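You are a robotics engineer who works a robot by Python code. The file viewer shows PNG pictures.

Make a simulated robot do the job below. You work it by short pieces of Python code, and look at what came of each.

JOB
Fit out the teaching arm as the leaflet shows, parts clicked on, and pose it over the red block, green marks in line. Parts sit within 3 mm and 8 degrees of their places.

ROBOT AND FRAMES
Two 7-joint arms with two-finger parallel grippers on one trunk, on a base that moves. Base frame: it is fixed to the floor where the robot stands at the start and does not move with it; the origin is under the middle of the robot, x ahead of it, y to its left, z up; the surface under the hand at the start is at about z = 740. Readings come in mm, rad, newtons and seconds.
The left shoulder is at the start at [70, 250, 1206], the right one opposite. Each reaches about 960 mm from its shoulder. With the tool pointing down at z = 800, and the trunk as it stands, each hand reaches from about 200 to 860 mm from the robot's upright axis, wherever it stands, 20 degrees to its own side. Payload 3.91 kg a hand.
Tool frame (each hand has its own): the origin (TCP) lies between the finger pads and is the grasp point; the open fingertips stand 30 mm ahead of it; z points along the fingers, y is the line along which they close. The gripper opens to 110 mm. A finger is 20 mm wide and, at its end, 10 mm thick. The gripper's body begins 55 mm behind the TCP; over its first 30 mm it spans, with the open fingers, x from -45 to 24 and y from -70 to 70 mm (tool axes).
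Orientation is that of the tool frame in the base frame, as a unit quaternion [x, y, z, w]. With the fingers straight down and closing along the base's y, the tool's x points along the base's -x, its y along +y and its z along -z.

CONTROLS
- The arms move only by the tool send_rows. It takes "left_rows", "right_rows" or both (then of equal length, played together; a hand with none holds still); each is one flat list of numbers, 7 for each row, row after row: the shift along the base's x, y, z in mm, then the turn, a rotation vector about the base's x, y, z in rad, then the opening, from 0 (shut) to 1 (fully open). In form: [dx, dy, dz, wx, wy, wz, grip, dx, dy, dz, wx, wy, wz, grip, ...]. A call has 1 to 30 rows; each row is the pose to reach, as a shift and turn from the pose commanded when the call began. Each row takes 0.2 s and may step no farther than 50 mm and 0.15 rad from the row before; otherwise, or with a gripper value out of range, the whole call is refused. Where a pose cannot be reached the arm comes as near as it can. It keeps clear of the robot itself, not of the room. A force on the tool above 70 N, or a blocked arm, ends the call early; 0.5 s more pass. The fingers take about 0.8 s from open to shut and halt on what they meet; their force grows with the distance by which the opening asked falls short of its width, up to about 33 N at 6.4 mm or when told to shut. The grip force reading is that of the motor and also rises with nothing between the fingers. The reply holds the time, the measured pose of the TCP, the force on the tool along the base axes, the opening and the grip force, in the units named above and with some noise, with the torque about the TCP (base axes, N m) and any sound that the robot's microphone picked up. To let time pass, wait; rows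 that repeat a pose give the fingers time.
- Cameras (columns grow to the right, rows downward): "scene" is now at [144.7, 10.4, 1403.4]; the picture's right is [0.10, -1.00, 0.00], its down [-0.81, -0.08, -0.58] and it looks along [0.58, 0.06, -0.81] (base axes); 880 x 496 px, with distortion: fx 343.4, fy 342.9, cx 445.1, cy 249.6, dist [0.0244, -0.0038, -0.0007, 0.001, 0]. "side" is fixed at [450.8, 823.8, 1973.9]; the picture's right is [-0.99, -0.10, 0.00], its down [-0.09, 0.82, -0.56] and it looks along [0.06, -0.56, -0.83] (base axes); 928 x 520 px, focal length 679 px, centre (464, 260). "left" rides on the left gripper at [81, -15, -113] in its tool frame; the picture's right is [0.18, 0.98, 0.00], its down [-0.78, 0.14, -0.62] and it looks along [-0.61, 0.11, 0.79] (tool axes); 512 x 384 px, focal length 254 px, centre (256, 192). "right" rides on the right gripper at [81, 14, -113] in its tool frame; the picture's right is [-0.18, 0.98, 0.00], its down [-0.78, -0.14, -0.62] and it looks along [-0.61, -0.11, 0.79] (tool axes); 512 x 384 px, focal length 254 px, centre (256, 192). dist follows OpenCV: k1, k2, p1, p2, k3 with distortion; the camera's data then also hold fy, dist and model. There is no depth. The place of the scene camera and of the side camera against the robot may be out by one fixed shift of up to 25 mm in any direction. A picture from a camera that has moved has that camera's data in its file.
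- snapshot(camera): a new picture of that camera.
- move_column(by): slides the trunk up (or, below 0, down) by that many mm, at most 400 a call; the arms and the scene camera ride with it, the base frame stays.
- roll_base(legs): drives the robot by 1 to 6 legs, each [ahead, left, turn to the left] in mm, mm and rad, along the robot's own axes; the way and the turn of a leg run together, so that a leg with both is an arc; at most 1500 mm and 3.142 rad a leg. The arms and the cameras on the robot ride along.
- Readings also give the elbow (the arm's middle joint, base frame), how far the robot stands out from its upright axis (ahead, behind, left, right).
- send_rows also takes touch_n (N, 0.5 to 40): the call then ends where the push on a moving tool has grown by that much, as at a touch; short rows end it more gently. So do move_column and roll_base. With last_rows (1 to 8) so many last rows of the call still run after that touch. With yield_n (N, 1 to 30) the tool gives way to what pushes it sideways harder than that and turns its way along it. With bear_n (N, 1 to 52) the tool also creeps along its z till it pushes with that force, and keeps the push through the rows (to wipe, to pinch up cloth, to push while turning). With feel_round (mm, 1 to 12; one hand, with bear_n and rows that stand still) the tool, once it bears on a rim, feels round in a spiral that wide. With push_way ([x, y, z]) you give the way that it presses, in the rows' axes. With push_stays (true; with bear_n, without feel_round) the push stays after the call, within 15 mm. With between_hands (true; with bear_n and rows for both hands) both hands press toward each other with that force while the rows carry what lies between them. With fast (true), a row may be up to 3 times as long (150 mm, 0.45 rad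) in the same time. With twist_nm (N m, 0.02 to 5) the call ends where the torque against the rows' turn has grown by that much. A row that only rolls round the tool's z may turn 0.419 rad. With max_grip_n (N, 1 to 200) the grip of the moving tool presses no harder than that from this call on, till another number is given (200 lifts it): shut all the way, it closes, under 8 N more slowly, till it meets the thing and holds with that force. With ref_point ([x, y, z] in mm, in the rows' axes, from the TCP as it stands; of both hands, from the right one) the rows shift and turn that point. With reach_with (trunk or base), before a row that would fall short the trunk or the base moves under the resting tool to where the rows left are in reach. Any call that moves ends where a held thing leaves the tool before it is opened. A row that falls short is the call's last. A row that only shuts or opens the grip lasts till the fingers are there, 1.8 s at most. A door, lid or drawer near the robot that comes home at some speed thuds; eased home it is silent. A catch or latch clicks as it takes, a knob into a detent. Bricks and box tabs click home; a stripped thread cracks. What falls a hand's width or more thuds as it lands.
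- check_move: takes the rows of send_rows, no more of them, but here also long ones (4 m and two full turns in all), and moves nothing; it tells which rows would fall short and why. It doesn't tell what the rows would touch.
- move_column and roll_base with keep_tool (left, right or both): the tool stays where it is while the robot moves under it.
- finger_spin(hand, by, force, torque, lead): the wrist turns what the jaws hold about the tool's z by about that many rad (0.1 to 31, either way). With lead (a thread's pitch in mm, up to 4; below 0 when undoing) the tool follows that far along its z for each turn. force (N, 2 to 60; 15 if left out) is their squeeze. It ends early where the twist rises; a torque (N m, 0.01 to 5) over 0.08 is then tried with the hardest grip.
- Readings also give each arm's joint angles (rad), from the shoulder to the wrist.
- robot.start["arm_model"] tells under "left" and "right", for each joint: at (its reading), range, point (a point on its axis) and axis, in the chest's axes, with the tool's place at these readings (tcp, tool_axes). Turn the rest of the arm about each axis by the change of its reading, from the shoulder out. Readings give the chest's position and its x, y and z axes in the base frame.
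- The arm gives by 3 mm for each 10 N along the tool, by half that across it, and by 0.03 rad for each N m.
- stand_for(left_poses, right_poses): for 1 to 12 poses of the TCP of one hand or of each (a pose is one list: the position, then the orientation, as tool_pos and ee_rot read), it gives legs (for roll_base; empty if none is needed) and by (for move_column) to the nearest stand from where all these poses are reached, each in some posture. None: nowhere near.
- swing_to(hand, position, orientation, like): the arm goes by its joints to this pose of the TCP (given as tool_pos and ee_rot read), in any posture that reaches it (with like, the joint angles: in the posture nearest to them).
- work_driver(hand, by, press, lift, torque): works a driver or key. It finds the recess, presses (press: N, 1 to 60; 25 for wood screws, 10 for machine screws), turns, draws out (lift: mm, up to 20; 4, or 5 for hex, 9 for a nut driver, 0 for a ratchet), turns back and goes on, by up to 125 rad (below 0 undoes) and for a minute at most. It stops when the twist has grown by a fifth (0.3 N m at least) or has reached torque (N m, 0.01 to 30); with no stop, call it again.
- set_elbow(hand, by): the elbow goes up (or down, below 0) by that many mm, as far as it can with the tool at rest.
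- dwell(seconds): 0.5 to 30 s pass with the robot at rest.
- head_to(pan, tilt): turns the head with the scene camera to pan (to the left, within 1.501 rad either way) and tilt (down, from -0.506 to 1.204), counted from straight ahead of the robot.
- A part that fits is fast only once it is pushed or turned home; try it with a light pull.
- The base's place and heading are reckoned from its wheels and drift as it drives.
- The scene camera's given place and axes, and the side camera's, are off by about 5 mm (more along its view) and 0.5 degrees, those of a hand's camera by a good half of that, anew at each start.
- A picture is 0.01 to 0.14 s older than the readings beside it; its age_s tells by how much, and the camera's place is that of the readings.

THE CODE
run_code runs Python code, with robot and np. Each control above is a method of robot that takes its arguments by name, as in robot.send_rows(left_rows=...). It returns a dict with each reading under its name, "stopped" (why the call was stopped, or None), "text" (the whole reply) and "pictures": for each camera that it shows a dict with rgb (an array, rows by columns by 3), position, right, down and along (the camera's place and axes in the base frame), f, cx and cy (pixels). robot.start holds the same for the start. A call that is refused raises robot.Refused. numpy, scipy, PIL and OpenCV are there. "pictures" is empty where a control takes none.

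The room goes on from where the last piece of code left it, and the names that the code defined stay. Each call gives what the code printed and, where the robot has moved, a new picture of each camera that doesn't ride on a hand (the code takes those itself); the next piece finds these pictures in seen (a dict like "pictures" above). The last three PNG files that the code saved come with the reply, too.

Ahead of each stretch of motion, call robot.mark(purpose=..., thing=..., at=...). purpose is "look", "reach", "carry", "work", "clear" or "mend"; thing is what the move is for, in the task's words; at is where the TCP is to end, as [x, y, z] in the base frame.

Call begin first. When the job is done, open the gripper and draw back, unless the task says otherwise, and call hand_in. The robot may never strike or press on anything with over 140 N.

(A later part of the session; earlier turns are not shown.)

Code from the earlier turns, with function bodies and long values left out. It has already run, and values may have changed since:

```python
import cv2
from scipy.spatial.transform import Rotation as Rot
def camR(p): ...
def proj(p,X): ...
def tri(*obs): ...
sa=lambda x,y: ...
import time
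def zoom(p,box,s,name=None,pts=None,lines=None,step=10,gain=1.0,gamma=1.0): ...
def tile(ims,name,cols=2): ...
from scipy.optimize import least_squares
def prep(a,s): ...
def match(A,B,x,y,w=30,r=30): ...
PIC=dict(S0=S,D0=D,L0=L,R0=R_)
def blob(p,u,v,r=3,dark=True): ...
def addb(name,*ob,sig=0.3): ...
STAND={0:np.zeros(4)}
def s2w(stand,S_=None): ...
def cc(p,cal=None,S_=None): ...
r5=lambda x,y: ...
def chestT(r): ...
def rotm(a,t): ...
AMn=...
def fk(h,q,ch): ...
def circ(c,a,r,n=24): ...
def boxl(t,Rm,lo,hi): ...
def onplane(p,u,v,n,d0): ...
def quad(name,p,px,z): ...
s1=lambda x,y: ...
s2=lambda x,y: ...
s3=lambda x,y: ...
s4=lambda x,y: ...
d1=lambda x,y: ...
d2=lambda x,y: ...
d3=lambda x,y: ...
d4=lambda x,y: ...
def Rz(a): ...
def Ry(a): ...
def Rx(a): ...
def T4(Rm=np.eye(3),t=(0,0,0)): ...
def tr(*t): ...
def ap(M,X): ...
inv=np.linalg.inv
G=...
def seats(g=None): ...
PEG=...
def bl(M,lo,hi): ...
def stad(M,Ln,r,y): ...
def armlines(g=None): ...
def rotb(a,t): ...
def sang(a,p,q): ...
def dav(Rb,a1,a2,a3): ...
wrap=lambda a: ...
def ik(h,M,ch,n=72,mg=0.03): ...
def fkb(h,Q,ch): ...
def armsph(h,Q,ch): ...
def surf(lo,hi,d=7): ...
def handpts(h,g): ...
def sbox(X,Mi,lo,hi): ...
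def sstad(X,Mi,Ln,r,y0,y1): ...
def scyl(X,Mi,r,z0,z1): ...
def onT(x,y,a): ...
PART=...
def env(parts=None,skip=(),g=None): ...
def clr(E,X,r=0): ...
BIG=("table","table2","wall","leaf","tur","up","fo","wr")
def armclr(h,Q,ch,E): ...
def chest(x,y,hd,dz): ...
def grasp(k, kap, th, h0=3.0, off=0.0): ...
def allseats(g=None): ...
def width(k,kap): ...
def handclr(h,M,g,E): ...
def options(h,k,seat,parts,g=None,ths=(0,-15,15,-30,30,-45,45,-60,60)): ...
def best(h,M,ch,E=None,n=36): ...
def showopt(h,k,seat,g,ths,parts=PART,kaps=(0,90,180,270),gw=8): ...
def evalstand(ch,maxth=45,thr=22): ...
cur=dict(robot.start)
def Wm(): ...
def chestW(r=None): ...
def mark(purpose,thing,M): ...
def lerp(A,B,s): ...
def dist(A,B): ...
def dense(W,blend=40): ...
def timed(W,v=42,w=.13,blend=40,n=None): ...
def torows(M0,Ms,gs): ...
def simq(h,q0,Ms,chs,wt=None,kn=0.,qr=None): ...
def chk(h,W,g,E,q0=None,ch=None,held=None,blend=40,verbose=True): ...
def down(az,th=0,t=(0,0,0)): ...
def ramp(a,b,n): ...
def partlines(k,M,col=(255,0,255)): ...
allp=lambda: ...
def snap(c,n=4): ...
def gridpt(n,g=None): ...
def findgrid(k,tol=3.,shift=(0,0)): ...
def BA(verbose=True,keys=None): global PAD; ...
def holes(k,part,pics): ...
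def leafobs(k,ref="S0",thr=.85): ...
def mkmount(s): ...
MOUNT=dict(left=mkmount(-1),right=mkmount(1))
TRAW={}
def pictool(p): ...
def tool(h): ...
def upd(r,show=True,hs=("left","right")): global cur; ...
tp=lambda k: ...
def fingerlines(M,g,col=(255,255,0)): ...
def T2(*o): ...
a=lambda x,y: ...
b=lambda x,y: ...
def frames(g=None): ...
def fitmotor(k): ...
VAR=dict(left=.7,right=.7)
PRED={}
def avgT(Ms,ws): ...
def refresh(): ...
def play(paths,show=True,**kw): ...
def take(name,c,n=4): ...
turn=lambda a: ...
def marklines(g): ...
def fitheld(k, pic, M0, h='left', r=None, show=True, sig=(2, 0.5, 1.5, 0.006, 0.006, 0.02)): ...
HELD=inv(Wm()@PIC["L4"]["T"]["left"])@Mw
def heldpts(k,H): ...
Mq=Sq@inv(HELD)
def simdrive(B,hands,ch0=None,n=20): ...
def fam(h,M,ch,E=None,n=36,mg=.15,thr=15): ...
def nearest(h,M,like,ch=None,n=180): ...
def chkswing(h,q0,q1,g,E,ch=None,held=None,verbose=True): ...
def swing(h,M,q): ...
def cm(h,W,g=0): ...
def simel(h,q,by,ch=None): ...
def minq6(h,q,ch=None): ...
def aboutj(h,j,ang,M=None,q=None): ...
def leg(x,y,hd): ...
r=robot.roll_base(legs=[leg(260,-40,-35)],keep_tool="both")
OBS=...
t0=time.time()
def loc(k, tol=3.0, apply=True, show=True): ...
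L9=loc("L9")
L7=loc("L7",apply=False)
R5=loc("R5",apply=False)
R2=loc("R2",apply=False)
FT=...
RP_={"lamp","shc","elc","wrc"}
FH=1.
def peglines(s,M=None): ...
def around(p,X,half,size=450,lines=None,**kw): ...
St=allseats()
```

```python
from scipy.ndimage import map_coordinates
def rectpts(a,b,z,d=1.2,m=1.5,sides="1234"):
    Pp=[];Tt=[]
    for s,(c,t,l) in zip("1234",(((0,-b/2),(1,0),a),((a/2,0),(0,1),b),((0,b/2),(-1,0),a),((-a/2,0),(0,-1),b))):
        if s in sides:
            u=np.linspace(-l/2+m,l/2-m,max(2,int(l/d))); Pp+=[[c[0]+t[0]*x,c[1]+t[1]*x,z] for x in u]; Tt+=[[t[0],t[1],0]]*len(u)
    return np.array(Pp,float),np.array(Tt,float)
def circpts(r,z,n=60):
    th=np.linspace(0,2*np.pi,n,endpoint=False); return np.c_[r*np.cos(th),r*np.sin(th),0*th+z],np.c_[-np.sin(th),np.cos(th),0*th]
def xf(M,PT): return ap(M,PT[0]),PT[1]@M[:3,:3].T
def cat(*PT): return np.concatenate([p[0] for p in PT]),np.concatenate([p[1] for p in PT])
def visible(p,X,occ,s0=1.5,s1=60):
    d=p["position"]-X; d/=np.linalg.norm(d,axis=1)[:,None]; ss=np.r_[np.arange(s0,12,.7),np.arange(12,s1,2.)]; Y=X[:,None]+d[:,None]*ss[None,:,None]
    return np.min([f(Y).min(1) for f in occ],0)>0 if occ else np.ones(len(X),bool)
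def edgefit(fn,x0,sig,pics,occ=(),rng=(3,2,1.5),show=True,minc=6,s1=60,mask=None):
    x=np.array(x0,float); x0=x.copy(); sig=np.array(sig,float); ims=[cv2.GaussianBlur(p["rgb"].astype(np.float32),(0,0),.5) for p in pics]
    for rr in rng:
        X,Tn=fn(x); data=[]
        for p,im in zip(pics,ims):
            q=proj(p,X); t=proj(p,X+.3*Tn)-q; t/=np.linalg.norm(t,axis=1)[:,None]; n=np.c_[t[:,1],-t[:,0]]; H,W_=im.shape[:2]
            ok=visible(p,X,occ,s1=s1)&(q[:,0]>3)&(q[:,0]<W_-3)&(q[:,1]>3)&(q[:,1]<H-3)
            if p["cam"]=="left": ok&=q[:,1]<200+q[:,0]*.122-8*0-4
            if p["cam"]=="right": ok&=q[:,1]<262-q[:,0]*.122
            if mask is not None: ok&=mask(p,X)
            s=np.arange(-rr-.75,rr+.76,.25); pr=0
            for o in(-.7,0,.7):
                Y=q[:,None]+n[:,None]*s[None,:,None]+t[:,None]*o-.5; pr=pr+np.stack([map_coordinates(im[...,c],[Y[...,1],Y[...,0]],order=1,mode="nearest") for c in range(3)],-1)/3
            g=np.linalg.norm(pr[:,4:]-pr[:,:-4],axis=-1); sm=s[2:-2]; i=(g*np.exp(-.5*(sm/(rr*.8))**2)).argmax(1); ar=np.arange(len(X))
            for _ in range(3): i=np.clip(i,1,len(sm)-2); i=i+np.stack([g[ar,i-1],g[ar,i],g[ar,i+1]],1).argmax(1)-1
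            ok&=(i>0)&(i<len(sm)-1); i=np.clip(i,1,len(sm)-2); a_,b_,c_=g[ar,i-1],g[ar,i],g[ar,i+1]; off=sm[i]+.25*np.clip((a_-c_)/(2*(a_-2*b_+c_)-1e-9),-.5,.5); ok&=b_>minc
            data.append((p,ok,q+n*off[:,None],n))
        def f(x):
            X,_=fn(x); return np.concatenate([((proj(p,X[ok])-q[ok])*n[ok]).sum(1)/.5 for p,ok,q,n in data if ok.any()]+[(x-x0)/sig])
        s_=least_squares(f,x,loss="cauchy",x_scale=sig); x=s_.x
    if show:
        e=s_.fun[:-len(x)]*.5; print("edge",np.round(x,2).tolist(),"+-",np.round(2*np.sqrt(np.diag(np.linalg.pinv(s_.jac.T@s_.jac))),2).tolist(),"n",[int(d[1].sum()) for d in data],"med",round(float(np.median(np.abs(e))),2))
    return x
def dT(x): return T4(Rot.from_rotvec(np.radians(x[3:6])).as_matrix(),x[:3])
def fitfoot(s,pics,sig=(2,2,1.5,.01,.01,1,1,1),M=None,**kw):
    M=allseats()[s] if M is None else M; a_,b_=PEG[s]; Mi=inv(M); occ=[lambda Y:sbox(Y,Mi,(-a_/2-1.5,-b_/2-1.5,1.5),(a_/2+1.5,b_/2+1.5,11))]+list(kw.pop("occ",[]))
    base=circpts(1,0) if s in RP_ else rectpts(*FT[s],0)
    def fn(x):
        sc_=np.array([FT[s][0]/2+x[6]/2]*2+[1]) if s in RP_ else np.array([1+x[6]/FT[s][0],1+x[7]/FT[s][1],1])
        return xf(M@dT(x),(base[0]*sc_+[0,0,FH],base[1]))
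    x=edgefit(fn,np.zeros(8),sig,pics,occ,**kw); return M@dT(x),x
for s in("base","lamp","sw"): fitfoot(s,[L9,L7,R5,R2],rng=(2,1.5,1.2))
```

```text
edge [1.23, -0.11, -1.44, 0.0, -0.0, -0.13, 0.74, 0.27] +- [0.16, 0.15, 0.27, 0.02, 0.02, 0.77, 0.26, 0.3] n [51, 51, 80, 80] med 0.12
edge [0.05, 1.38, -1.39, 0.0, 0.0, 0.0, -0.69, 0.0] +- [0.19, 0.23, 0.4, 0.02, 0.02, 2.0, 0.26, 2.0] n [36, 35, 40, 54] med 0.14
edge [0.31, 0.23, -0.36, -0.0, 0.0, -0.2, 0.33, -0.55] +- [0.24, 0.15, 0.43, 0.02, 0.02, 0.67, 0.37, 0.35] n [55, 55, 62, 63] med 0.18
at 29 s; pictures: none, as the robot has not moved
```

```python
FH=.4
x=fitfoot("lamp",[L9,L7,R5,R2],sig=(2,2,.2,.01,.01,1,1,1),rng=(2,1.5,1.2))[1]
G.update(bx=-88.8,bz=32.1,ly=103.5+x[1],lx=-90+x[0],sx=-79.7,sy=-110.); PEG["base"]=(16,16);PEG["shm"]=(16,16);PEG["lamp"]=(12,12);FT["base"]=FT["shm"]=(24.4,24.4)
Mw=fitheld("bm2","L9",tool("left")@HELD,sig=(1,.3,1,.01,.004,.004)); HELD=inv(tool("left"))@Mw
St=allseats(); Sq=St["base"]@T4(Rz(180)); Mq=Sq@inv(HELD)
off=lambda d:St["base"]@tr(*d)@inv(St["base"])@Mq
W=[tool("left"),off((-4,-62,38)),off((0,-8,24)),off((0,0,17))]
Q=chk("left",W,42,env(skip=("bm2",)),held=heldpts("bm2",HELD))
mark("carry","big motor",Mq)
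play(dict(left=(timed(W,v=36),0)))
take("L10","left"); L10=loc("L10"); Mw=fitheld("bm2","L10",tool("left")@HELD,sig=(1,.3,1,.01,.004,.004))
d=inv(Sq)@Mw; print("motor in seat frame",d[:3,3],np.degrees(Rot.from_matrix(d[:3,:3]).as_rotvec()))
D10=take("D10","side")
tile([zoom(L10,(130,40,430,250),3.6,lines=armlines()+partlines("bm2",Mw),step=20,gamma=.8),around(D10,Sq[:3,3]+[0,0,20],70,756,lines=partlines("bm2",Mw)+peglines("base"),gamma=.8)],"a.png")
```

```text
edge [0.04, 1.37, -0.75, 0.0, 0.0, 0.0, -0.69, 0.0] +- [0.19, 0.23, 0.41, 0.02, 0.02, 2.0, 0.26, 2.0] n [36, 35, 40, 54] med 0.14
fit bm2 [-0.  -0.3 -0.1] [ 0.2 -0.  -0. ] res [0.01, -0.15, -0.07, 0.06, -0.06, 0.02, 0.05, 0.13, 0.07, -0.04]
left n 44 fingers (5.7, 'tur', 42) body (22.4, 'peg_shm', 42) held (7.0, 'peg_base', 42) arm 119 42 self 137 lim 0.4 2 miss 0.2 q [-0.32, -0.0, -0.73, 1.4, 1.73, 1.06, 1.77] el [ 292.7  205.6 1092.4]
t 32.2 stopped: None {}
  left [ 543.3 -133.9  836.9] F [0.5, 0.1, -3.1] T [0.01, 0.07, 0.01] w 41.8 32.9 q [-0.33, 0.0, -0.73, 1.41, 1.73, 1.05, 1.76]
  err left [1.5 0.6 0.6] 0.06
loc L10 n 7 dx [0.7 0.8 0.1] dr [-1.1  1.2 -1.3] rms 0.09
fit bm2 [-0.  -0.1 -0.2] [ 0.1 -0.  -0. ] res [-0.03, -0.11, -0.03, 0.06, -0.0, -0.0, 0.01, 0.07, 0.04, -0.02]
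motor in seat frame [-0.3 -0.7 17. ] [ 0.2  0.1 -0. ]
Traceback (most recent call last):
  File "code54", line 15, in <module>
    tile([zoom(L10,(130,40,430,250),3.6,lines=armlines()+partlines("bm2",Mw),step=20,gamma=.8),around(D10,Sq[:3,3]+[0,0,20],70,756,lines=partlines("bm2",Mw)+peglines("base"),gamma=.8)],"a.png")
                                              ~~~~~~~~^^
  File "code14", line 40, in armlines
    for k,(a_,b_) in PEG.items(): ln+=[(q,(0,255,255)) for q in bl(St[k],(-a_/2,-b_/2,0),(a_/2,b_/2,g["ph"]))]
                                                                   ~~^^^
KeyError: 'wh'
at 32 s; pictures: scene, side
```

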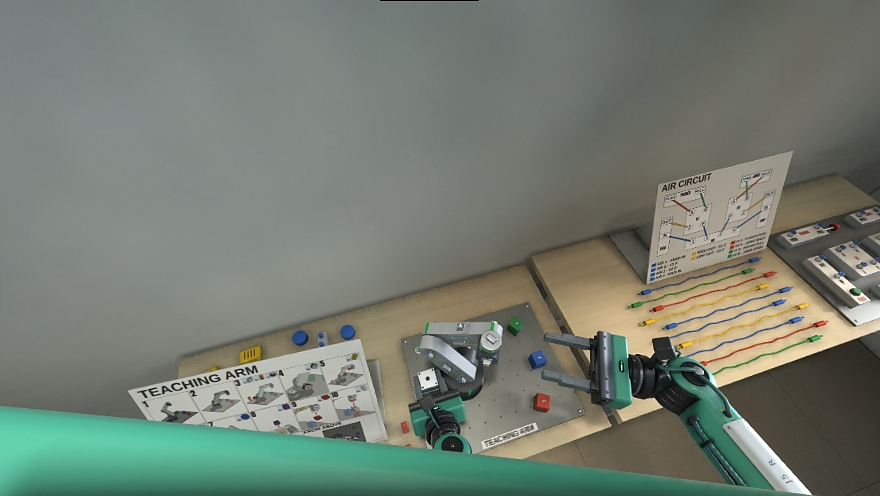

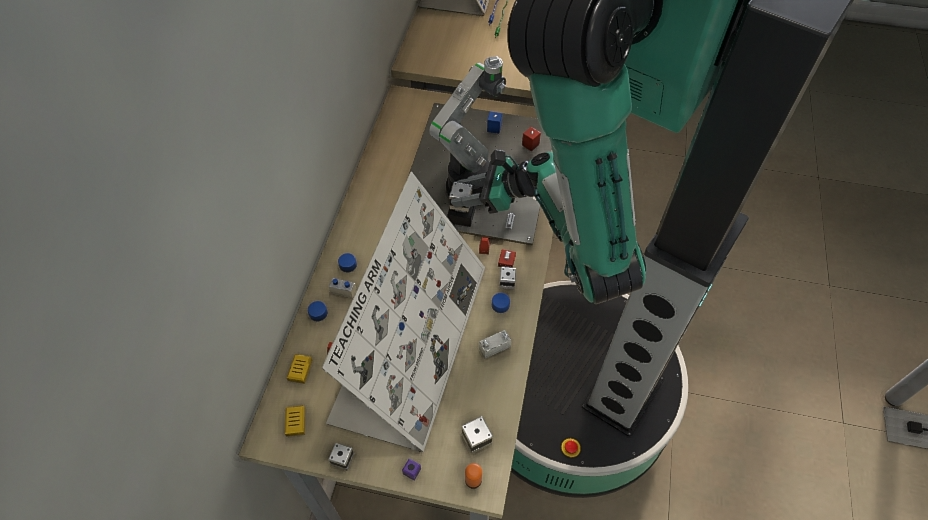

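```python
def armlines(g=None,pegs=True):
    g=G if g is None else g; F=frames(g); St=seats(g)
    ln=[stad(F["up"],g["L1"],g["ur"],g[k]) for k in("uf","ub")]+[stad(F["fo"],g["L2"],g["fr"],g[k]) for k in("ff","fb")]+[stad(F["wr"],0,g["wr"],y) for y in(g["wf"],0)]
    ln+=[circ(ap(F["roll"],[0,0,z]),F["roll"][:3,2],g["wcr"]) for z in(0,-14)]+[circ(ap(F["tur"],[0,0,z]),[0,0,1],r) for z,r in((56,50),(70,50))]
    ln+=bl(F["plate"],(-116,-24,0),(-50,24,g["bz"]))
    if pegs:
        for k in St: ln+=peglines(k,St[k])
    return ln
def rel(Sq,H,h="left"):
    d=inv(Sq)@tool(h)@H; Fs=np.array(cur[h+"_wrist_force"])@Sq[:3,:3]; Ts=np.array(cur[h+"_torque"])@Sq[:3,:3]
    print("  in seat",d[:3,3],np.degrees(Rot.from_matrix(d[:3,:3]).as_rotvec()),"F",Fs,"T",np.round(Ts,2).tolist()); return d
HELD=inv(tool("left"))@Mw
at=lambda z:Sq@tr(0,0,z)@inv(HELD)
mark("work","big motor",at(0))
r=play(dict(left=([at(z) for z in(14,11,9,7,5,3,1.5,0,-1)],0)),touch_n=4); rel(Sq,HELD)
take("L11","left"); L11=loc("L11"); Mw=fitheld("bm2","L11",tool("left")@HELD,sig=(1,.3,1,.01,.004,.004)); rel(Sq,inv(tool("left"))@Mw)
zoom(L11,(130,40,430,250),3.6,"a.png",lines=armlines()+partlines("bm2",Mw),step=20,gamma=.8)
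```

```text
t 34.2 stopped: stopped in row 8 (left hand): the force on the tool changed by as much as was asked; the commanded pose now lies on the row's line, as far along as the tool got {'heard': 'snap', 'stopped in row 8 (left hand)': "the force on the tool changed by as much as was asked; the commanded pose now lies on the row's line, as far along as the tool got"}
  left [ 542.6 -133.4  822.4] F [0.9, -1.2, -3.2] T [-0.02, 0.1, -0.01] w 41.8 33.3 q [-0.31, -0.01, -0.73, 1.35, 1.7, 1.05, 1.82]
  err left [0.9 1.  3.9] 0.43
  in seat [ 1.3 -1.   3. ] [-0.3 -0.2  0.1] F [-1.1 -1.  -3.2] T [0.1, 0.03, -0.01]
loc L11 n 9 dx [ 0.6  1.  -0.4] dr [-0.8  1.4  0.7] rms 0.07
fit bm2 [-0.1  0.  -0.2] [0.3 0.1 0. ] res [0.01, -0.1, 0.04, 0.05, 0.0, -0.07, -0.04, 0.05, -0.02, 0.05]
  in seat [0.2 0.1 2.8] [ 0.  -0.1  0.1] F [-1.1 -1.  -3.2] T [0.1, 0.03, -0.01]
at 34 s; pictures: scene, side, a.png
```

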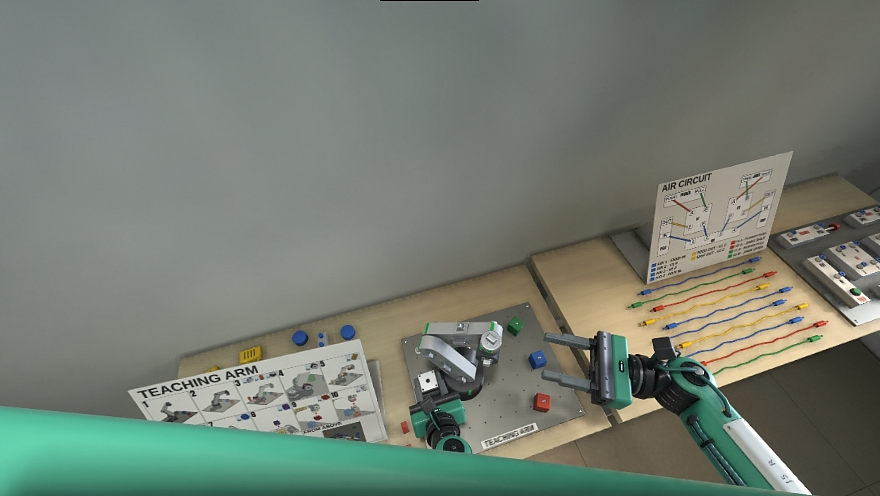

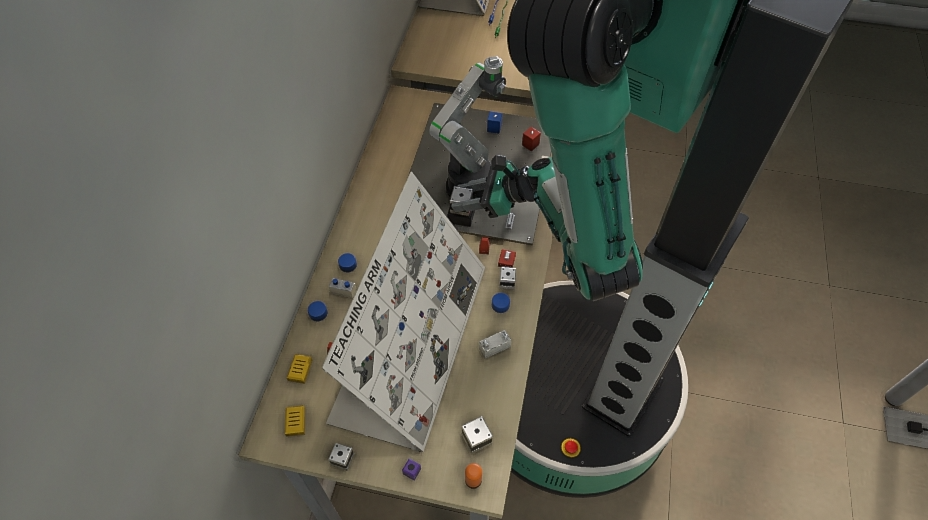

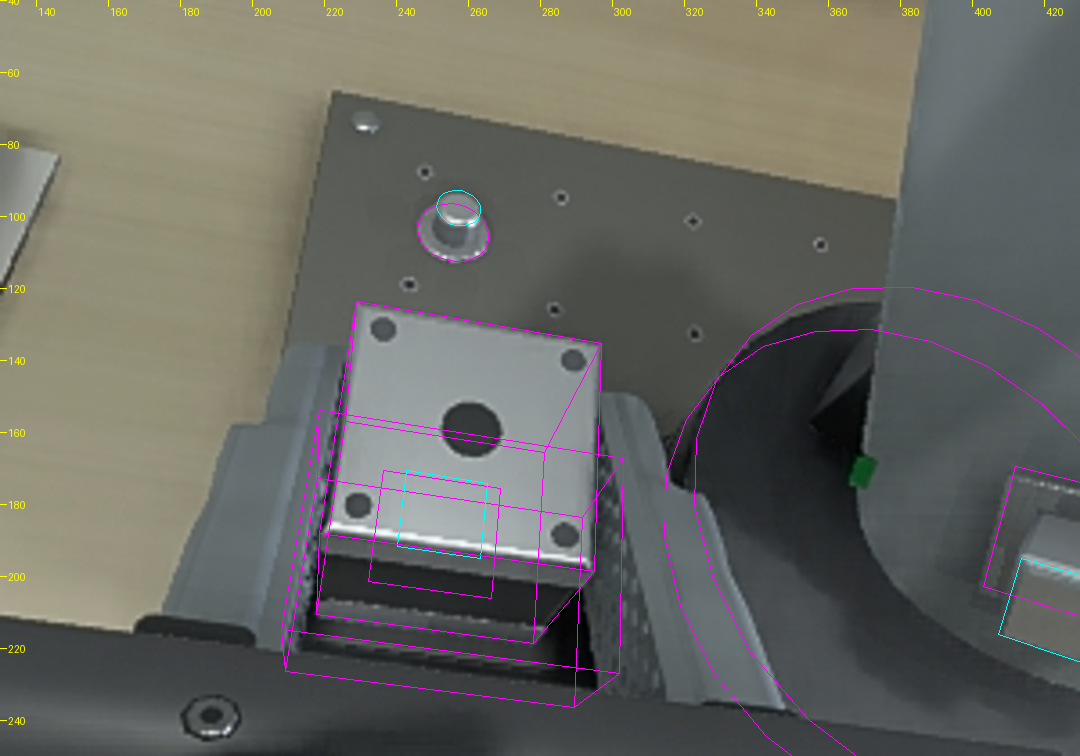

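```python
def axial(h,Sq,dz,n=None,**kw):
    M0=tool(h); n=n or max(1,int(round(abs(dz)/1.2))); return play({h:([tr(*(Sq[:3,2]*dz*s))@M0 for s in np.linspace(0,1,n+1)[1:]],None)},show=False,**kw)
def say(r): print("t",r["time_s"],"heard",r.get("heard"),"stop",(r["stopped"] or "")[:60])
HELD=inv(tool("left"))@Mw
mark("work","big motor",at(0))
say(axial("left",Sq,-2.6)); rel(Sq,HELD)
take("L12","left"); loc("L12"); rel(Sq,HELD)
say(axial("left",Sq,3.6)); rel(Sq,HELD)
take("L13","left"); loc("L13"); Mw=fitheld("bm2","L13",tool("left")@HELD,sig=(1,.3,1,.01,.004,.004)); rel(Sq,inv(tool("left"))@Mw)
```

```text
t 34.8 heard None stop 
  in seat [ 0.5 -0.2  0.8] [-0.  -0.1  0.1] F [-1.  -2.8  0.8] T [-0.01, 0.05, -0.02]
loc L12 n 9 dx [ 0.3 -0.3 -1.8] dr [ 0.4  1.  -0.2] rms 0.07
  in seat [0.2 0.1 2.7] [-0.  -0.   0.1] F [-1.  -2.8  0.8] T [-0.01, 0.05, -0.02]
t 35.5 heard None stop 
  in seat [ 1.2 -1.   2.7] [-0.  -0.1  0.2] F [-2.2 -1.4 -9. ] T [-0.11, 0.09, 0.04]
loc L13 n 9 dx [ 0.6  0.9 -0.4] dr [-0.9  1.4  0.5] rms 0.07
fit bm2 [-0.  0. -0.] [ 0.  0. -0.] res [0.01, -0.1, 0.01, 0.03, 0.01, -0.02, -0.04, 0.04, 0.0, 0.03]
  in seat [0.2 0.1 2.7] [ 0.1 -0.   0.1] F [-2.2 -1.4 -9. ] T [-0.11, 0.09, 0.04]
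at 36 s; pictures: scene, side
```

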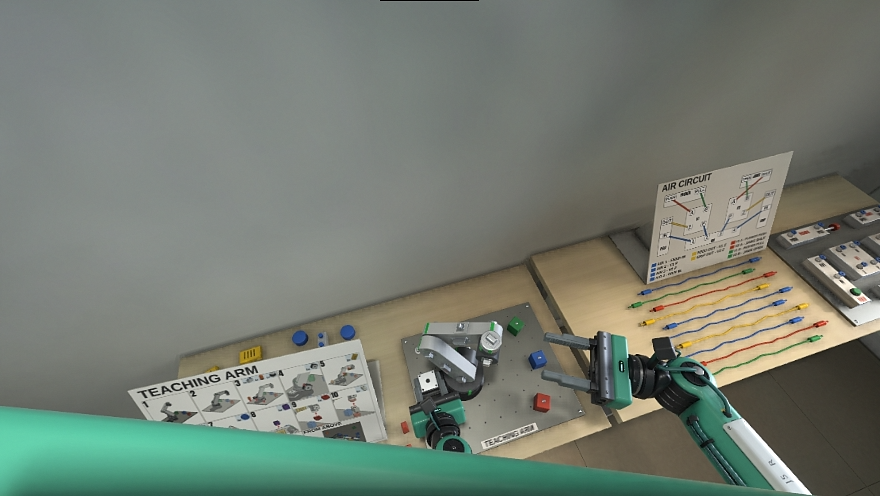

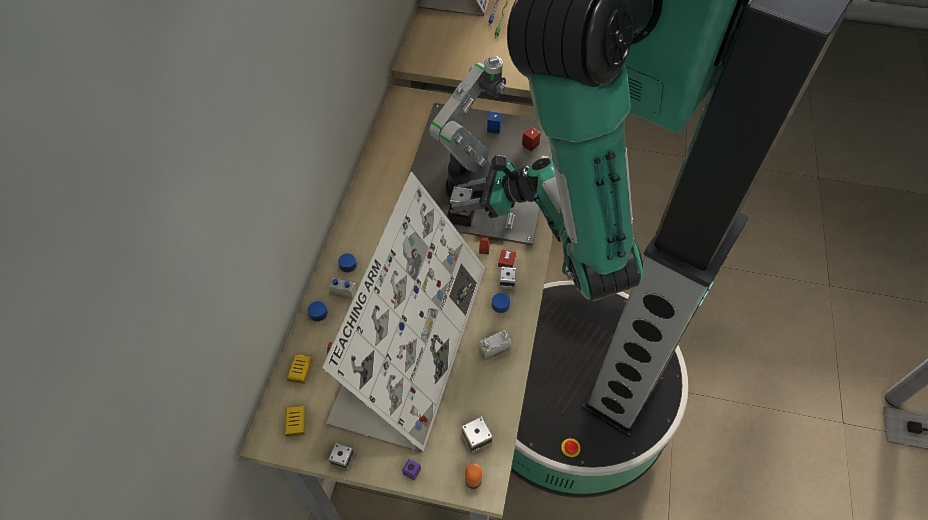

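```python
PART["bm2"]=Mw.copy(); ON={"bm2":"base"}
L10=cc(PIC["L10"]); M10=Wm()@PIC["L10"]["T"]["left"]@HELD
x=edgefit(lambda x:xf(M10,rectpts(42,42,x[0],sides="1234",m=8)),[0],[3],[L10],mask=lambda p,X:(X-M10[:3,3])@(p["position"]-M10[:3,3])/np.linalg.norm((p["position"]-M10[:3,3])[:2])-(p["position"][2]-M10[2,3])*(X[:,2]-M10[2,3])/np.linalg.norm((p["position"]-M10[:3,3])[:2])>19,rng=(2.5,2))
St=allseats(); E=env(); M0=tool("left")
print(tri((cc(PIC["L0"]),321.7,27),(cc(PIC["S0"]),*s4(1012,745)),(cc(PIC["D0"]),*sa(878,1118)[1:])))
for th,kp,kq in((15,25,120),(15,0,120),(15,40,135),(20,25,120),(10,25,120)):
    Gp=grasp("lamp",kp,th,h0=24); Mp=PART["lamp"]@Gp; Mq=St["lamp"]@grasp("lamp",kq,th,h0=24); print("--",th,kp,kq)
    Wa=[M0,M0@tr(0,0,-55),T4(lerp(M0,Mp,.5)[:3,:3],(425,120,900)),Mp@tr(0,0,-70),Mp]
    Q=chk("left",Wa,47,env(skip=("lamp","bm2")))
    Wb=[Mp,tr(0,0,60)@Mp,T4(Mp[:3,:3],(490,250,1010)),T4(Mq[:3,:3],(640,-90,1120)),Mq@tr(0,0,-200),Mq@tr(0,0,-40),Mq]
    Q=chk("left",Wb,30,env(skip=("lamp","peg_lamp")),q0=Q[-1],held=heldpts("lamp",inv(Gp))*1,blend=70)
```

```text
edge [-0.76] +- [0.54] n [26] med 0.19
(array([472. , 448.3, 795.7]), array([2.2, 1.3, 1.4]))
-- 15 25 120
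left n 60 fingers (-1.0, 'tur', 0) body (17.9, 'peg_shm', 0) held None arm 114 0 self 136 lim 0.02 5 miss 2.1 q [0.11, 1.28, -1.82, 1.47, 2.78, -0.03, 2.93] el [ 586.8  489.3 1345.2]
left n 92 fingers (19.3, 'bm1', 0) body (14.1, 'wall', 62) held (0.0, 'plate', 90) arm -50 83 self 139 lim 0.01 3 miss 180.9 q [0.68, 0.57, -1.94, 1.31, 2.85, 0.16, 2.99] el [ 679.6  236.9 1204.1]
-- 15 0 120
left n 60 fingers (-1.0, 'tur', 0) body (17.9, 'peg_shm', 0) held None arm 107 58 self 136 lim 0.01 5 miss 12.4 q [0.54, 1.2, -2.37, 1.52, 2.85, 0.09, 2.61] el [ 634.   451.8 1335.2]
left n 92 fingers (17.4, 'bm1', 0) body (14.1, 'wall', 62) held (0.0, 'plate', 90) arm -50 83 self 147 lim 0.01 3 miss 180.9 q [0.68, 0.57, -1.94, 1.31, 2.85, 0.16, 2.99] el [ 679.6  236.9 1204.1]
-- 15 40 135
left n 60 fingers (-1.0, 'tur', 0) body (17.9, 'peg_shm', 0) held None arm 114 0 self 135 lim 0.01 5 miss 2.8 q [-0.27, 1.28, -1.37, 1.45, 2.85, -0.09, 2.99] el [ 551.2  509.  1348.7]
left n 92 fingers (19.1, 'bm1', 0) body (35.9, 'leaf', 63) held (0.0, 'plate', 90) arm -47 90 self 114 lim 0.01 4 miss 182.3 q [0.41, 0.57, -1.58, 1.37, 2.85, 0.42, 2.99] el [ 613.1  270.7 1158.1]
-- 20 25 120
left n 60 fingers (-1.0, 'tur', 0) body (17.9, 'peg_shm', 0) held None arm 107 58 self 136 lim 0.02 3 miss 9.0 q [0.2, 1.27, -1.92, 1.43, 2.84, -0.16, 2.9] el [ 596.1  482.1 1341.7]
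left n 92 fingers (20.2, 'bm1', 0) body (-5.2, 'wall', 62) held (0.0, 'plate', 90) arm -38 91 self 155 lim 0.01 3 miss 182.2 q [0.69, 0.57, -1.94, 1.25, 2.85, 0.01, 2.99] el [ 682.2  233.7 1206. ]
-- 10 25 120
left n 60 fingers (-1.0, 'tur', 0) body (17.9, 'peg_shm', 0) held None arm 114 0 self 136 lim 0.02 5 miss 0.2 q [0.03, 1.29, -1.74, 1.51, 2.71, 0.09, 2.98] el [ 579.1  494.  1346.1]
left n 92 fingers (18.4, 'bm1', 0) body (28.9, 'fo', 76) held (0.0, 'plate', 90) arm -50 91 self 112 lim 0.01 4 miss 181.1 q [0.67, 0.57, -1.93, 1.35, 2.85, 0.31, 2.99] el [ 675.7  237.1 1200.2]
at 36 s; pictures: none, as the robot has not moved
```

```python
PART["lamp"]=onT(472,449.5,0); E=env(skip=("peg_lamp","lamp")); cB=chestW()
for th in(-15,-25,-35,-45):
    row=[]
    for kap in(285,300,315,330,345,0):
        M=St["lamp"]@grasp("lamp",kap,th,h0=22); a_,b_=handclr("left",M,40,E); row.append(f"{kap}:{int(b_[0])}{b_[1]}/{int(best('left',M,cB,E,48)[0])}")
    print(th,*row)
```

```text
-15 285:-1up/34 300:0fo/36 315:5fo/37 330:14fo/28 345:22fo/16 0:31fo/6
-25 285:4fo/33 300:4fo/42 315:12fo/48 330:22peg_elc/29 345:31fo/6 0:33fo/-11
-35 285:30fo/6 300:30fo/20 315:32fo/42 330:35fo/41 345:38fo/14 0:37bm2/-11
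-45 285:37wall/-13 300:45wall/0 315:58wall/23 330:61fo/46 345:52bm2/19 0:37bm2/-12
at 36 s; pictures: none, as the robot has not moved
```

```python
th=-35; Mq=St["lamp"]@grasp("lamp",322,th,h0=20); M0=tool("left")
for kp in(-30,-70,-110):
    Gp=grasp("lamp",kp,th,h0=20); Mp=PART["lamp"]@Gp; print("--",kp)
    Wa=[M0,M0@tr(0,0,-55),T4(lerp(M0,Mp,.5)[:3,:3],(420,120,900)),tr(0,0,70)@Mp@tr(0,0,-25),Mp]
    Q=chk("left",Wa,47,env(skip=("lamp","bm2")))
    Wb=[Mp,tr(0,0,80)@Mp,T4(lerp(Mp,Mq,.4)[:3,:3],(490,250,1010)),T4(Mq[:3,:3],(630,-70,1120)),tr(0,0,200)@Mq,tr(0,0,20)@Mq]
    Q=chk("left",Wb,30,env(skip=("lamp","peg_lamp")),q0=Q[-1],held=heldpts("lamp",inv(Gp))[20:],blend=70)
print(np.round(fam("left",Mq,cB,E,n=48),2)[:0])
```

```text
-- -30
left n 60 fingers (-1.0, 'tur', 0) body (17.9, 'peg_shm', 0) held None arm 114 0 self 137 lim 0.02 1 miss 0.2 q [-0.86, 0.99, -0.74, 1.32, 1.32, 0.67, 2.89] el [ 409.6  529.4 1315.7]
left n 76 fingers (17.4, 'bm1', 0) body (26.4, 'leaf', 62) held (0.0, 'table', 0) arm 32 75 self 189 lim 0.01 2 miss 282.6 q [-1.14, 2.56, 0.27, 2.05, 2.82, -0.14, 1.25] el [ 774.5  200.7 1600.2]
-- -70
left n 60 fingers (-1.0, 'tur', 0) body (17.9, 'peg_shm', 0) held None arm 114 0 self 138 lim 0.02 7 miss 0.2 q [-0.61, 1.11, -1.07, 1.18, 0.77, 0.72, 2.98] el [ 475.7  519.8 1313.5]
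left n 76 fingers (20.0, 'table', 0) body (26.4, 'leaf', 62) held (0.0, 'table', 0) arm 33 75 self 189 lim 0.01 2 miss 281.7 q [-1.14, 2.56, 0.27, 2.08, 2.43, -0.09, 1.65] el [ 774.5  200.6 1600.2]
-- -110
left n 60 fingers (-1.0, 'tur', 0) body (17.9, 'peg_shm', 0) held None arm 114 0 self 138 lim 0.02 7 miss 0.2 q [-0.3, 1.18, -1.37, 1.13, 0.21, 0.69, 2.98] el [ 530.3  502.9 1313.5]
left n 76 fingers (20.0, 'table', 0) body (26.4, 'leaf', 62) held (0.0, 'table', 0) arm 33 75 self 201 lim 0.01 2 miss 281.7 q [-1.14, 2.56, 0.27, 2.07, 2.46, -0.1, 1.6] el [ 774.5  200.6 1600.2]
   [ 663.  217. 1183.] [ 0.6  0.5 -1.5  1.2  1.7 -0.7  1.6] 19 235
   [ 680.  208. 1199.] [ 0.7  0.5 -1.6  1.2  1.8 -0.7  1.6] 28 238
   [ 696.  196. 1214.] [ 0.8  0.5 -1.8  1.2  1.9 -0.6  1.5] 35 239
   [ 710.  182. 1230.] [ 0.8  0.5 -1.9  1.2  2.1 -0.5  1.5] 41 240
   [ 722.  165. 1245.] [ 0.9  0.5 -2.   1.2  2.3 -0.5  1.4] 46 240
   [ 731.  147. 1259.] [ 1.   0.4 -2.2  1.2  2.5 -0.4  1.3] 49 239
   [ 663.  217. 1183.] [ 0.6  0.5 -1.5  1.2 -1.5  0.7 -1.6] 19 235
   [ 680.  208. 1199.] [ 0.7  0.5 -1.6  1.2 -1.4  0.7 -1.6] 28 238
   [ 696.  196. 1214.] [ 0.8  0.5 -1.8  1.2 -1.2  0.6 -1.6] 35 239
   [ 710.  182. 1230.] [ 0.8  0.5 -1.9  1.2 -1.1  0.5 -1.7] 41 240
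   [ 722.  165. 1245.] [ 0.9  0.5 -2.   1.2 -0.9  0.5 -1.7] 46 240
   [ 731.  147. 1259.] [ 1.   0.4 -2.2  1.2 -0.7  0.4 -1.9] 48 239
   [ 738.  126. 1272.] [ 1.   0.4 -2.3  1.2 -0.4  0.4 -2. ] 51 237
[]
at 36 s; pictures: none, as the robot has not moved
```

```python
VO=np.array([200.,-700,700]); VR=5.; VS=(150,290,130)
def sdfgrid(E):
    Gd=np.full(VS,60.,np.float32); ax=[VO[i]+VR*np.arange(VS[i]) for i in range(3)]
    Xc=np.stack(np.meshgrid(*[a[::5] for a in ax],indexing="ij"),-1)
    for k,f in E.items():
        m=np.argwhere(f(Xc)<80)
        if not len(m): continue
        lo=np.maximum(m.min(0)*5-3,0); hi=np.minimum(m.max(0)*5+6,VS); sl=tuple(slice(a,b) for a,b in zip(lo,hi))
        Gd[sl]=np.minimum(Gd[sl],f(np.stack(np.meshgrid(*[a[s] for a,s in zip(ax,sl)],indexing="ij"),-1)))
    return Gd
def look(Gd,X):
    return map_coordinates(Gd,((X-VO)/VR).reshape(-1,3).T,order=1,mode="nearest").reshape(X.shape[:-1])
def fkb2(h,Q,ch):
    m=AMn[h]; N=len(Q); Rm=np.broadcast_to(ch[1],(N,3,3)); t=np.broadcast_to(ch[0],(N,3)); Ps=[];As=[]
    for i in range(7):
        p=Rm@m["P"][i]+t; Ps.append(p); As.append(Rm@m["A"][i]); Rm=Rm@rotb(m["A"][i],Q[:,i]-m["at"][i]); t=p-Rm@m["P"][i]
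    return Rm@m["tcp"]+t,Rm@m["T"],np.stack(Ps,1),np.stack(As,1)
def simb(h,Q0,Tp,Rp,ch,it=2):
    Q=Q0.copy(); out=[]; err=np.zeros(len(Q))
    for s in range(Tp.shape[1]):
        for _ in range(it):
            t,Rm,Ps,As=fkb2(h,Q,ch); Dm=Rp[:,s]@np.swapaxes(Rm,1,2)
            e=np.c_[(Tp[:,s]-t)/1000,.15*np.stack([Dm[:,2,1]-Dm[:,1,2],Dm[:,0,2]-Dm[:,2,0],Dm[:,1,0]-Dm[:,0,1]],1)]
            Jt=np.concatenate([np.cross(As,t[:,None]-Ps)/1000,As*.3],2); dq=(Jt@np.linalg.solve(np.swapaxes(Jt,1,2)@Jt+2e-5*np.eye(6),e[...,None]))[...,0]
            Q=Q+dq*np.minimum(1,.25/(np.abs(dq).max(1)+1e-9))[:,None]
        err=np.maximum(err,np.abs(e).max(1)*1000); out.append(Q)
    return np.stack(out,1),err
def thin(X,d):
    _,i=np.unique(np.round(X/d).astype(int),axis=0,return_index=True); return X[i]
from scipy.spatial import ConvexHull
def coarse(h,g):
    f,b=handpts(h,g); return np.r_[thin(f[f[:,2]>26],9),thin(f,22),b[ConvexHull(b).vertices][::2],thin(b,26)]
def otherarm(h,q=None,M=None):
    o="right" if h=="left" else "left"; C,r=armsph(o,np.array(cur[o+"_joint angles"]) if q is None else q,chestW()); M=tool(o) if M is None else M; Mi=inv(M); s=1 if o=="right" else -1; g=max(cur[o+"_grip_width"],10)
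    return {"o_arm":lambda X:np.min([np.linalg.norm(X-c,axis=-1)-r_ for c,r_ in zip(C[0,:13],r)],0),
      "o_hand":lambda X:np.min([sbox(X,Mi,(-11,-g/2-16,-60),(11,g/2+16,30)),sbox(X,Mi,(-25,-63,-103),(25,63,-55)),sbox(X,Mi,(-46,-38,-150),(38,38,-70)),sbox(X,Mi,(30,15*s-22,-145),(112,15*s+22,-98))],0)}
def plan(h,pre,post,g,E,q0=None,held=None,nv=3,init=None,goal=None,elb=0.,iters=22,N=120,seed=0,want=25,want_arm=28,Gd=None,NS=44,ch=None,lim=.3,sp=60,sr=.45):
    # pre: fixed first poses, post: fixed last poses; a B-spline runs between pre[-1] and post[0]; goal(Q) adds a cost on the last posture
    ch=ch or chestW(); q0=np.array(cur[h+"_joint angles"] if q0 is None else q0,float); Gd=sdfgrid(E) if Gd is None else Gd; rs=np.random.default_rng(seed); rng=AMn[h]["rng"]
    hp=coarse(h,g); hp=hp if held is None else np.r_[hp,thin(held,14)]; A_,B_=pre[-1],post[0]; big={k:E[k] for k in E if k in BIG or k[:2]=="o_"}
    rv=Rot.from_matrix(B_[:3,:3]@A_[:3,:3].T).as_rotvec()
    if init is not None and init.get("long"): rv=rv*(1-2*np.pi/np.linalg.norm(rv))
    sv=np.linspace(0,1,nv+2)[1:-1]; base=A_[:3,3]+sv[:,None]*(B_[:3,3]-A_[:3,3])
    mu=np.zeros(nv*6+1)
    if init is not None and "via" in init: mu[:nv*6].reshape(nv,6)[:,:3]=np.array(init["via"],float)-base
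    from scipy.interpolate import BSpline
    n=nv+2+(len(pre)>1)+(len(post)>1); k=min(3,n-1); kn=np.r_[[0]*k,np.linspace(0,1,n-k+1),[1]*k]; Bm=BSpline.design_matrix(np.linspace(0,1,NS),kn,k).toarray()
    seg=lambda W:[lerp(a,b,s) for a,b in zip(W,W[1:]) for s in np.linspace(0,1,max(2,int(dist(a,b)[0]/18+dist(a,b)[1]*10))+1)[1:]]
    PRE=seg(pre); POST=seg(post)
    el=[q0]; 
    if elb: up=simel(h,q0,400,ch)[2]; dn=simel(h,q0,-400,ch)[2]; el=np.r_[dn[::-1],up[1:]]; i0=len(dn)-1
    def build(Z):
        V=Z[:,:-1].reshape(len(Z),nv,6); Pp=[np.broadcast_to(A_[:3,3],(len(Z),1,3))]; Rr=[np.zeros((len(Z),1,4))]
        if len(pre)>1: d=A_[:3,3]-pre[-2][:3,3]; Pp.append(Pp[0]+d/np.linalg.norm(d)*25); Rr.append(Rr[0])
        Pp.append(base+V[...,:3]); Rr.append(np.concatenate([V[...,3:],np.broadcast_to(sv[None,:,None],(len(Z),nv,1))],2)); e1=np.broadcast_to(B_[:3,3],(len(Z),1,3)); r1=np.broadcast_to([0,0,0,1.],(len(Z),1,4))
        if len(post)>1: d=B_[:3,3]-post[1][:3,3]; Pp.append(e1+d/np.linalg.norm(d)*25); Rr.append(r1)
        Pp.append(e1); Rr.append(r1); Tp=Bm@np.concatenate(Pp,1); Ro=(Bm@np.concatenate(Rr,1)).reshape(-1,4)
        Rp=(Rot.from_rotvec(Ro[:,:3])*Rot.from_rotvec(Ro[:,3:]*rv)).as_matrix().reshape(len(Z),NS,3,3)@A_[:3,:3]
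        ex=lambda Ls,sl:np.broadcast_to(np.array([M[sl] for M in Ls]).reshape((len(Ls),)+Ls[0][sl].shape),(len(Z),len(Ls))+Ls[0][sl].shape)
        Ts=[Tp];Rs=[Rp]
        if PRE: Ts.insert(0,ex(PRE,np.s_[:3,3])); Rs.insert(0,ex(PRE,np.s_[:3,:3]))
        if POST: Ts.append(ex(POST,np.s_[:3,3])); Rs.append(ex(POST,np.s_[:3,:3]))
        return np.concatenate(Ts,1),np.concatenate(Rs,1)
    Ci=inv(T4(ch[1],ch[0])); a0=len(PRE)
    def cost(Z,det=False):
        Tp,Rp=build(Z); Q0=np.broadcast_to(q0,(len(Z),7)).copy() if not elb else el[np.clip(np.round(i0+Z[:,-1]*elb*60).astype(int),0,len(el)-1)]
        Q,err=simb(h,Q0,Tp,Rp,ch); Tm,Rm=Tp[:,a0:a0+NS],Rp[:,a0:a0+NS]
        dh=look(Gd,Tm[:,:,None]+hp@np.swapaxes(Rm,2,3)).min(2); w=np.minimum(want,np.minimum(dh[:,:1]+.25*np.linalg.norm(Tm-Tm[:,:1],axis=2),dh[:,-1:]+.25*np.linalg.norm(Tm-Tm[:,-1:],axis=2)))
        Qs=Q[:,::-2][:,::-1]; C,r=armsph(h,Qs.reshape(-1,7),ch); C=C[:,[0,1,2,3,4,5,7,9,11,13,15]]; r=r[[0,1,2,3,4,5,7,9,11,13,15]]
        da=np.min([(f(C)-r).min(1) for f in big.values()],0).reshape(len(Z),-1); ds=(sbox(C[:,:10],Ci,(-55,-158,-150),(148,158,100))-r[:10]).min(1); ds=np.minimum(ds,(sbox(C[:,:10],Ci,(-220,-90,-900),(-60,90,100))-r[:10]).min(1)).reshape(len(Z),-1)
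        lo=rng[:,0]+[0,.15,0,.2,0,0,0]; mg=np.minimum(Q-lo,rng[:,1]-Q); lm=np.minimum(lim,np.minimum(q0-lo,rng[:,1]-q0)-.01)
        dq=np.diff(np.concatenate([Q0[:,None],Q],1),axis=1); Lq=np.linalg.norm(dq,axis=2).sum(1); Lt=np.linalg.norm(np.diff(Tp,axis=1),axis=2).sum(1)
        La=np.arccos(np.clip((np.einsum("nsij,nsij->ns",Rp[:,1:],Rp[:,:-1])-1)/2,-1,1)).sum(1)
        c=np.maximum(w-dh,0).max(1)*.35+np.maximum(w-dh,0).mean(1)*.5+np.maximum(want_arm-da,0).max(1)*.25+np.maximum(want_arm-da,0).mean(1)*.3+np.maximum(50-ds,0).max(1)*.15+np.maximum(lm-mg,0).max(1).sum(1)*18+np.maximum(err-2,0)*.3+Lq*.5+Lt/200+La*.8+np.linalg.norm(Q0-q0,axis=1)*1.+(np.abs(Q0-q0).max(1)>.01)*.7
        if goal is not None: c=c+goal(Q[:,-1])
        if det: return dict(c=round(float(c[0]),1),hand=round(float(dh[0].min())),short=round(float(np.maximum(w-dh,0).max())),arm=round(float(da.min())),armend=round(float(da[0,-1])),self=round(float(ds.min())),lim=round(float(mg.min()),2),j=int(mg[0].min(0).argmin()+1),err=round(float(err[0]),1),Lq=round(float(Lq[0]),1),Lt=round(float(Lt[0])),La=round(float(La[0]),1),minq6=round(float(np.abs(Q[0,:,5]).min()),2)),Q[0],Q0[0],[T4(r_,t_) for r_,t_ in zip(Rp[0],Tp[0])]
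        return c
    sd=np.r_[np.tile([sp]*3+[sr]*3,nv),1.]; Cv=np.diag(sd**2); bz,bc=mu.copy(),1e9
    for it in range(iters):
        Z=rs.multivariate_normal(mu,Cv,N); Z[0]=mu; Z[1]=bz; c=cost(Z); o=np.argsort(c)[:N//6]
        if c[o[0]]<bc: bz,bc=Z[o[0]].copy(),c[o[0]]
        wv=np.log(len(o)+.5)-np.log(np.arange(1,len(o)+1)); wv/=wv.sum(); Dv=Z[o]-mu; Cv=.6*Cv+.4*(Dv.T*wv)@Dv; mu=wv@Z[o]
    info,Q,Q0,Ms=cost(bz[None],True); by=fk(h,Q0,ch)[2][3,2]-fk(h,q0,ch)[2][3,2]
    print(info,"elbow by",round(by),"q",Q[-1].round(2).tolist())
    return dict(Ms=[pre[0]]+Ms,Q=Q,by=by,info=info,npost=len(POST),c=info["c"])
E=env(skip=("lamp",)); E.update(otherarm("left")); t0=time.time(); Gd=sdfgrid(E); print(time.time()-t0,len(coarse("left",46)))
Gp=grasp("lamp",-70,-35,h0=20); Mp=PART["lamp"]@Gp
p1=plan("left",[M0,M0@tr(0,0,-50)],[Mp@tr(0,0,-60),Mp],46,E,Gd=Gd,init=dict(via=[(440,0,890),(420,200,900),(440,400,900)]),iters=10); print(time.time()-t0)
```

```text
3.524892568588257 128
{'c': 12.4, 'hand': 15, 'short': 0, 'arm': 102, 'armend': 167, 'self': 30, 'lim': 0.16, 'j': 7, 'err': 1.1, 'Lq': 3.0, 'Lt': 741, 'La': 2.0, 'minq6': 0.6} elbow by 0 q [-0.28, 1.15, -1.59, 1.18, 1.08, 0.84, 2.85]
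8.129876375198364
at 36 s; pictures: none, as the robot has not moved
```

```python
Mq=St["lamp"]@grasp("lamp",322,-35,h0=20); PL={}
for kp in(-90,-134):
    Gp=grasp("lamp",kp,-35,h0=20); Mp=PART["lamp"]@Gp; print("--",kp)
    p1=plan("left",[M0,M0@tr(0,0,-50)],[Mp@tr(0,0,-60),Mp],46,E,Gd=Gd,init=dict(via=[(440,0,890),(420,200,900),(440,400,900)]),iters=18)
    p2=plan("left",[Mp,tr(0,0,50)@Mp],[tr(0,0,60)@Mq,tr(0,0,15)@Mq],30,E,Gd=Gd,q0=p1["Q"][-1],held=heldpts("lamp",inv(Gp)),init=dict(via=[(480,300,950),(540,50,1080),(660,-110,1100)]),iters=30)
    PL[kp]=(p1,p2)
```

```text
-- -90
{'c': 10.9, 'hand': 15, 'short': 0, 'arm': 74, 'armend': 169, 'self': 30, 'lim': 0.24, 'j': 2, 'err': 1.9, 'Lq': 4.4, 'Lt': 752, 'La': 2.3, 'minq6': 0.11} elbow by 0 q [0.16, 1.11, -2.23, 1.14, 1.11, 0.93, 2.71]
{'c': 7.1, 'hand': 26, 'short': 0, 'arm': 36, 'armend': 36, 'self': 221, 'lim': 0.32, 'j': 3, 'err': 1.6, 'Lq': 3.9, 'Lt': 883, 'La': 0.9, 'minq6': 0.01} elbow by 0 q [0.72, 0.53, -1.65, 1.21, 1.78, -0.66, 1.62]
-- -134
{'c': 10.6, 'hand': 15, 'short': 0, 'arm': 111, 'armend': 120, 'self': 30, 'lim': 0.24, 'j': 2, 'err': 1.1, 'Lq': 4.1, 'Lt': 727, 'La': 2.4, 'minq6': 0.02} elbow by 0 q [-0.64, 1.08, -0.64, 1.16, 2.3, -0.77, 0.24]
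{'c': 7.7, 'hand': 25, 'short': 0, 'arm': 28, 'armend': 28, 'self': 242, 'lim': 0.3, 'j': 1, 'err': 2.4, 'Lq': 4.5, 'Lt': 901, 'La': 1.1, 'minq6': 0.19} elbow by 0 q [0.63, 0.53, -1.49, 1.21, 1.65, -0.74, 1.64]
at 36 s; pictures: none, as the robot has not moved
```

```python
def timedD(Dn,v=42,w=.13,slow0=0,slow1=0):
    d=np.array([dist(A,B) for A,B in zip(Dn,Dn[1:])]); s=np.cumsum(d[:,0])-d[:,0]/2; tot=d[:,0].sum(); vv=np.full(len(d),float(v))
    if slow0: vv=np.minimum(vv,14+s*v/slow0/1.5)
    if slow1: vv=np.minimum(vv,14+(tot-s)*v/slow1/1.5)
    c=np.r_[0,np.cumsum(np.maximum(d[:,0]/vv,d[:,1]/w)+1e-9)]; n=max(2,int(np.ceil(c[-1]+1.8))); sp=np.ones(n)
    if n>=4: sp[0]=.45; sp[-1]=.25; sp[-2]=.65; sp[1]=min(sp[1],.85)
    out=[]
    for x in np.cumsum(sp)/sp.sum()*c[-1]:
        i=max(min(np.searchsorted(c,x),len(c)-1),1); out.append(lerp(Dn[i-1],Dn[i],np.clip((x-c[i-1])/(c[i]-c[i-1]),0,1)))
    return out
def verify(h,Ms,g,E,held=None,q0=None):
    Q,bad=simq(h,cur[h+"_joint angles"] if q0 is None else q0,Ms,chestW()); fp,bp=handpts(h,g); mn=lambda P_:min(clr(E,ap(M,P_))+(i,) for i,M in enumerate(Ms))
    d,ds=armclr(h,Q,chestW(),E); print("verify n",len(Ms),"fing",mn(fp),"body",mn(bp),"held",None if held is None else mn(held),"arm",round(d.min()),d.argmin(),"miss",round(bad,1),"q",Q[-1].round(2).tolist())
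def go(h,pl_,g,upto=None,start=0,check=None,held=None,**kw):
    Ms=pl_["Ms"]; Ms=Ms[start:len(Ms)-pl_["npost"]] if upto is None else Ms[start:upto]; Ms=[tool(h)]+Ms[1:]
    rows=timedD(Ms,slow0=50 if start==0 else 0,slow1=40,**kw); gs=g
    if isinstance(g,tuple): n=len(rows); gs=list(np.interp(np.arange(n),[n*.25,n*.6],g))
    r=play({h:(rows,gs)},show=False); i=(len(pl_["Ms"])-pl_["npost"] if upto is None else upto%len(pl_["Ms"]) or len(pl_["Ms"]))-2
    print("t",r["time_s"],"stop",r["stopped"],{k:v for k,v in r.items() if k not in robot.start and k!="text" and "allow a turn" not in k},"pos",tool(h)[:3,3],"err",np.round(dist(tool(h),Ms[-1]),3).tolist(),"F",r[h+"_wrist_force"],"w",r[h+"_grip_width"],"\n  q",np.round(r[h+"_joint angles"],2).tolist(),"pred",pl_["Q"][i].round(2).tolist())
    return r
def grip(h,g,**kw):
    r=play({h:([tool(h)],g)},show=False,**kw); print("grip",h,r[h+"_grip_width"],r[h+"_grip_force"],"F",r[h+"_wrist_force"],"T",r[h+"_torque"],r.get("heard"),r["stopped"]); return r
p1,p2=PL[-134]; Gp=grasp("lamp",-134,-35,h0=20); Mp=PART["lamp"]@Gp
verify("left",p1["Ms"][2::2],46,E)
mark("clear","big motor",p1["Ms"][3]); grip("left",46.5)
mark("reach","orange lamp",Mp); go("left",p1,46.5)
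L14=take("L14","left")
zoom(L14,(100,40,420,250),3.5,"a.png",lines=allp(),step=20)
```

```text
verify n 24 fing (14.8, 'bm2', 0) body (64.0, 'peg_shm', 0) held None arm 110 17 miss 0.2 q [-0.68, 1.12, -0.61, 1.2, 2.33, -0.78, 0.23]
grip left 47.1 0.0 F [-0.7, 0.6, 0.3] T [0.0, 0.02, 0.02] None None
t 42.2 stop None {} pos [502.4 481.5 842.3] err [1.009, 0.003] F [0.5, 0.2, 0.1] w 47.1 
  q [-0.78, 1.23, -0.56, 1.27, 2.43, -0.76, 0.19] pred [-0.76, 1.21, -0.56, 1.25, 2.41, -0.79, 0.2]
at 42 s; pictures: scene, side, a.png
```

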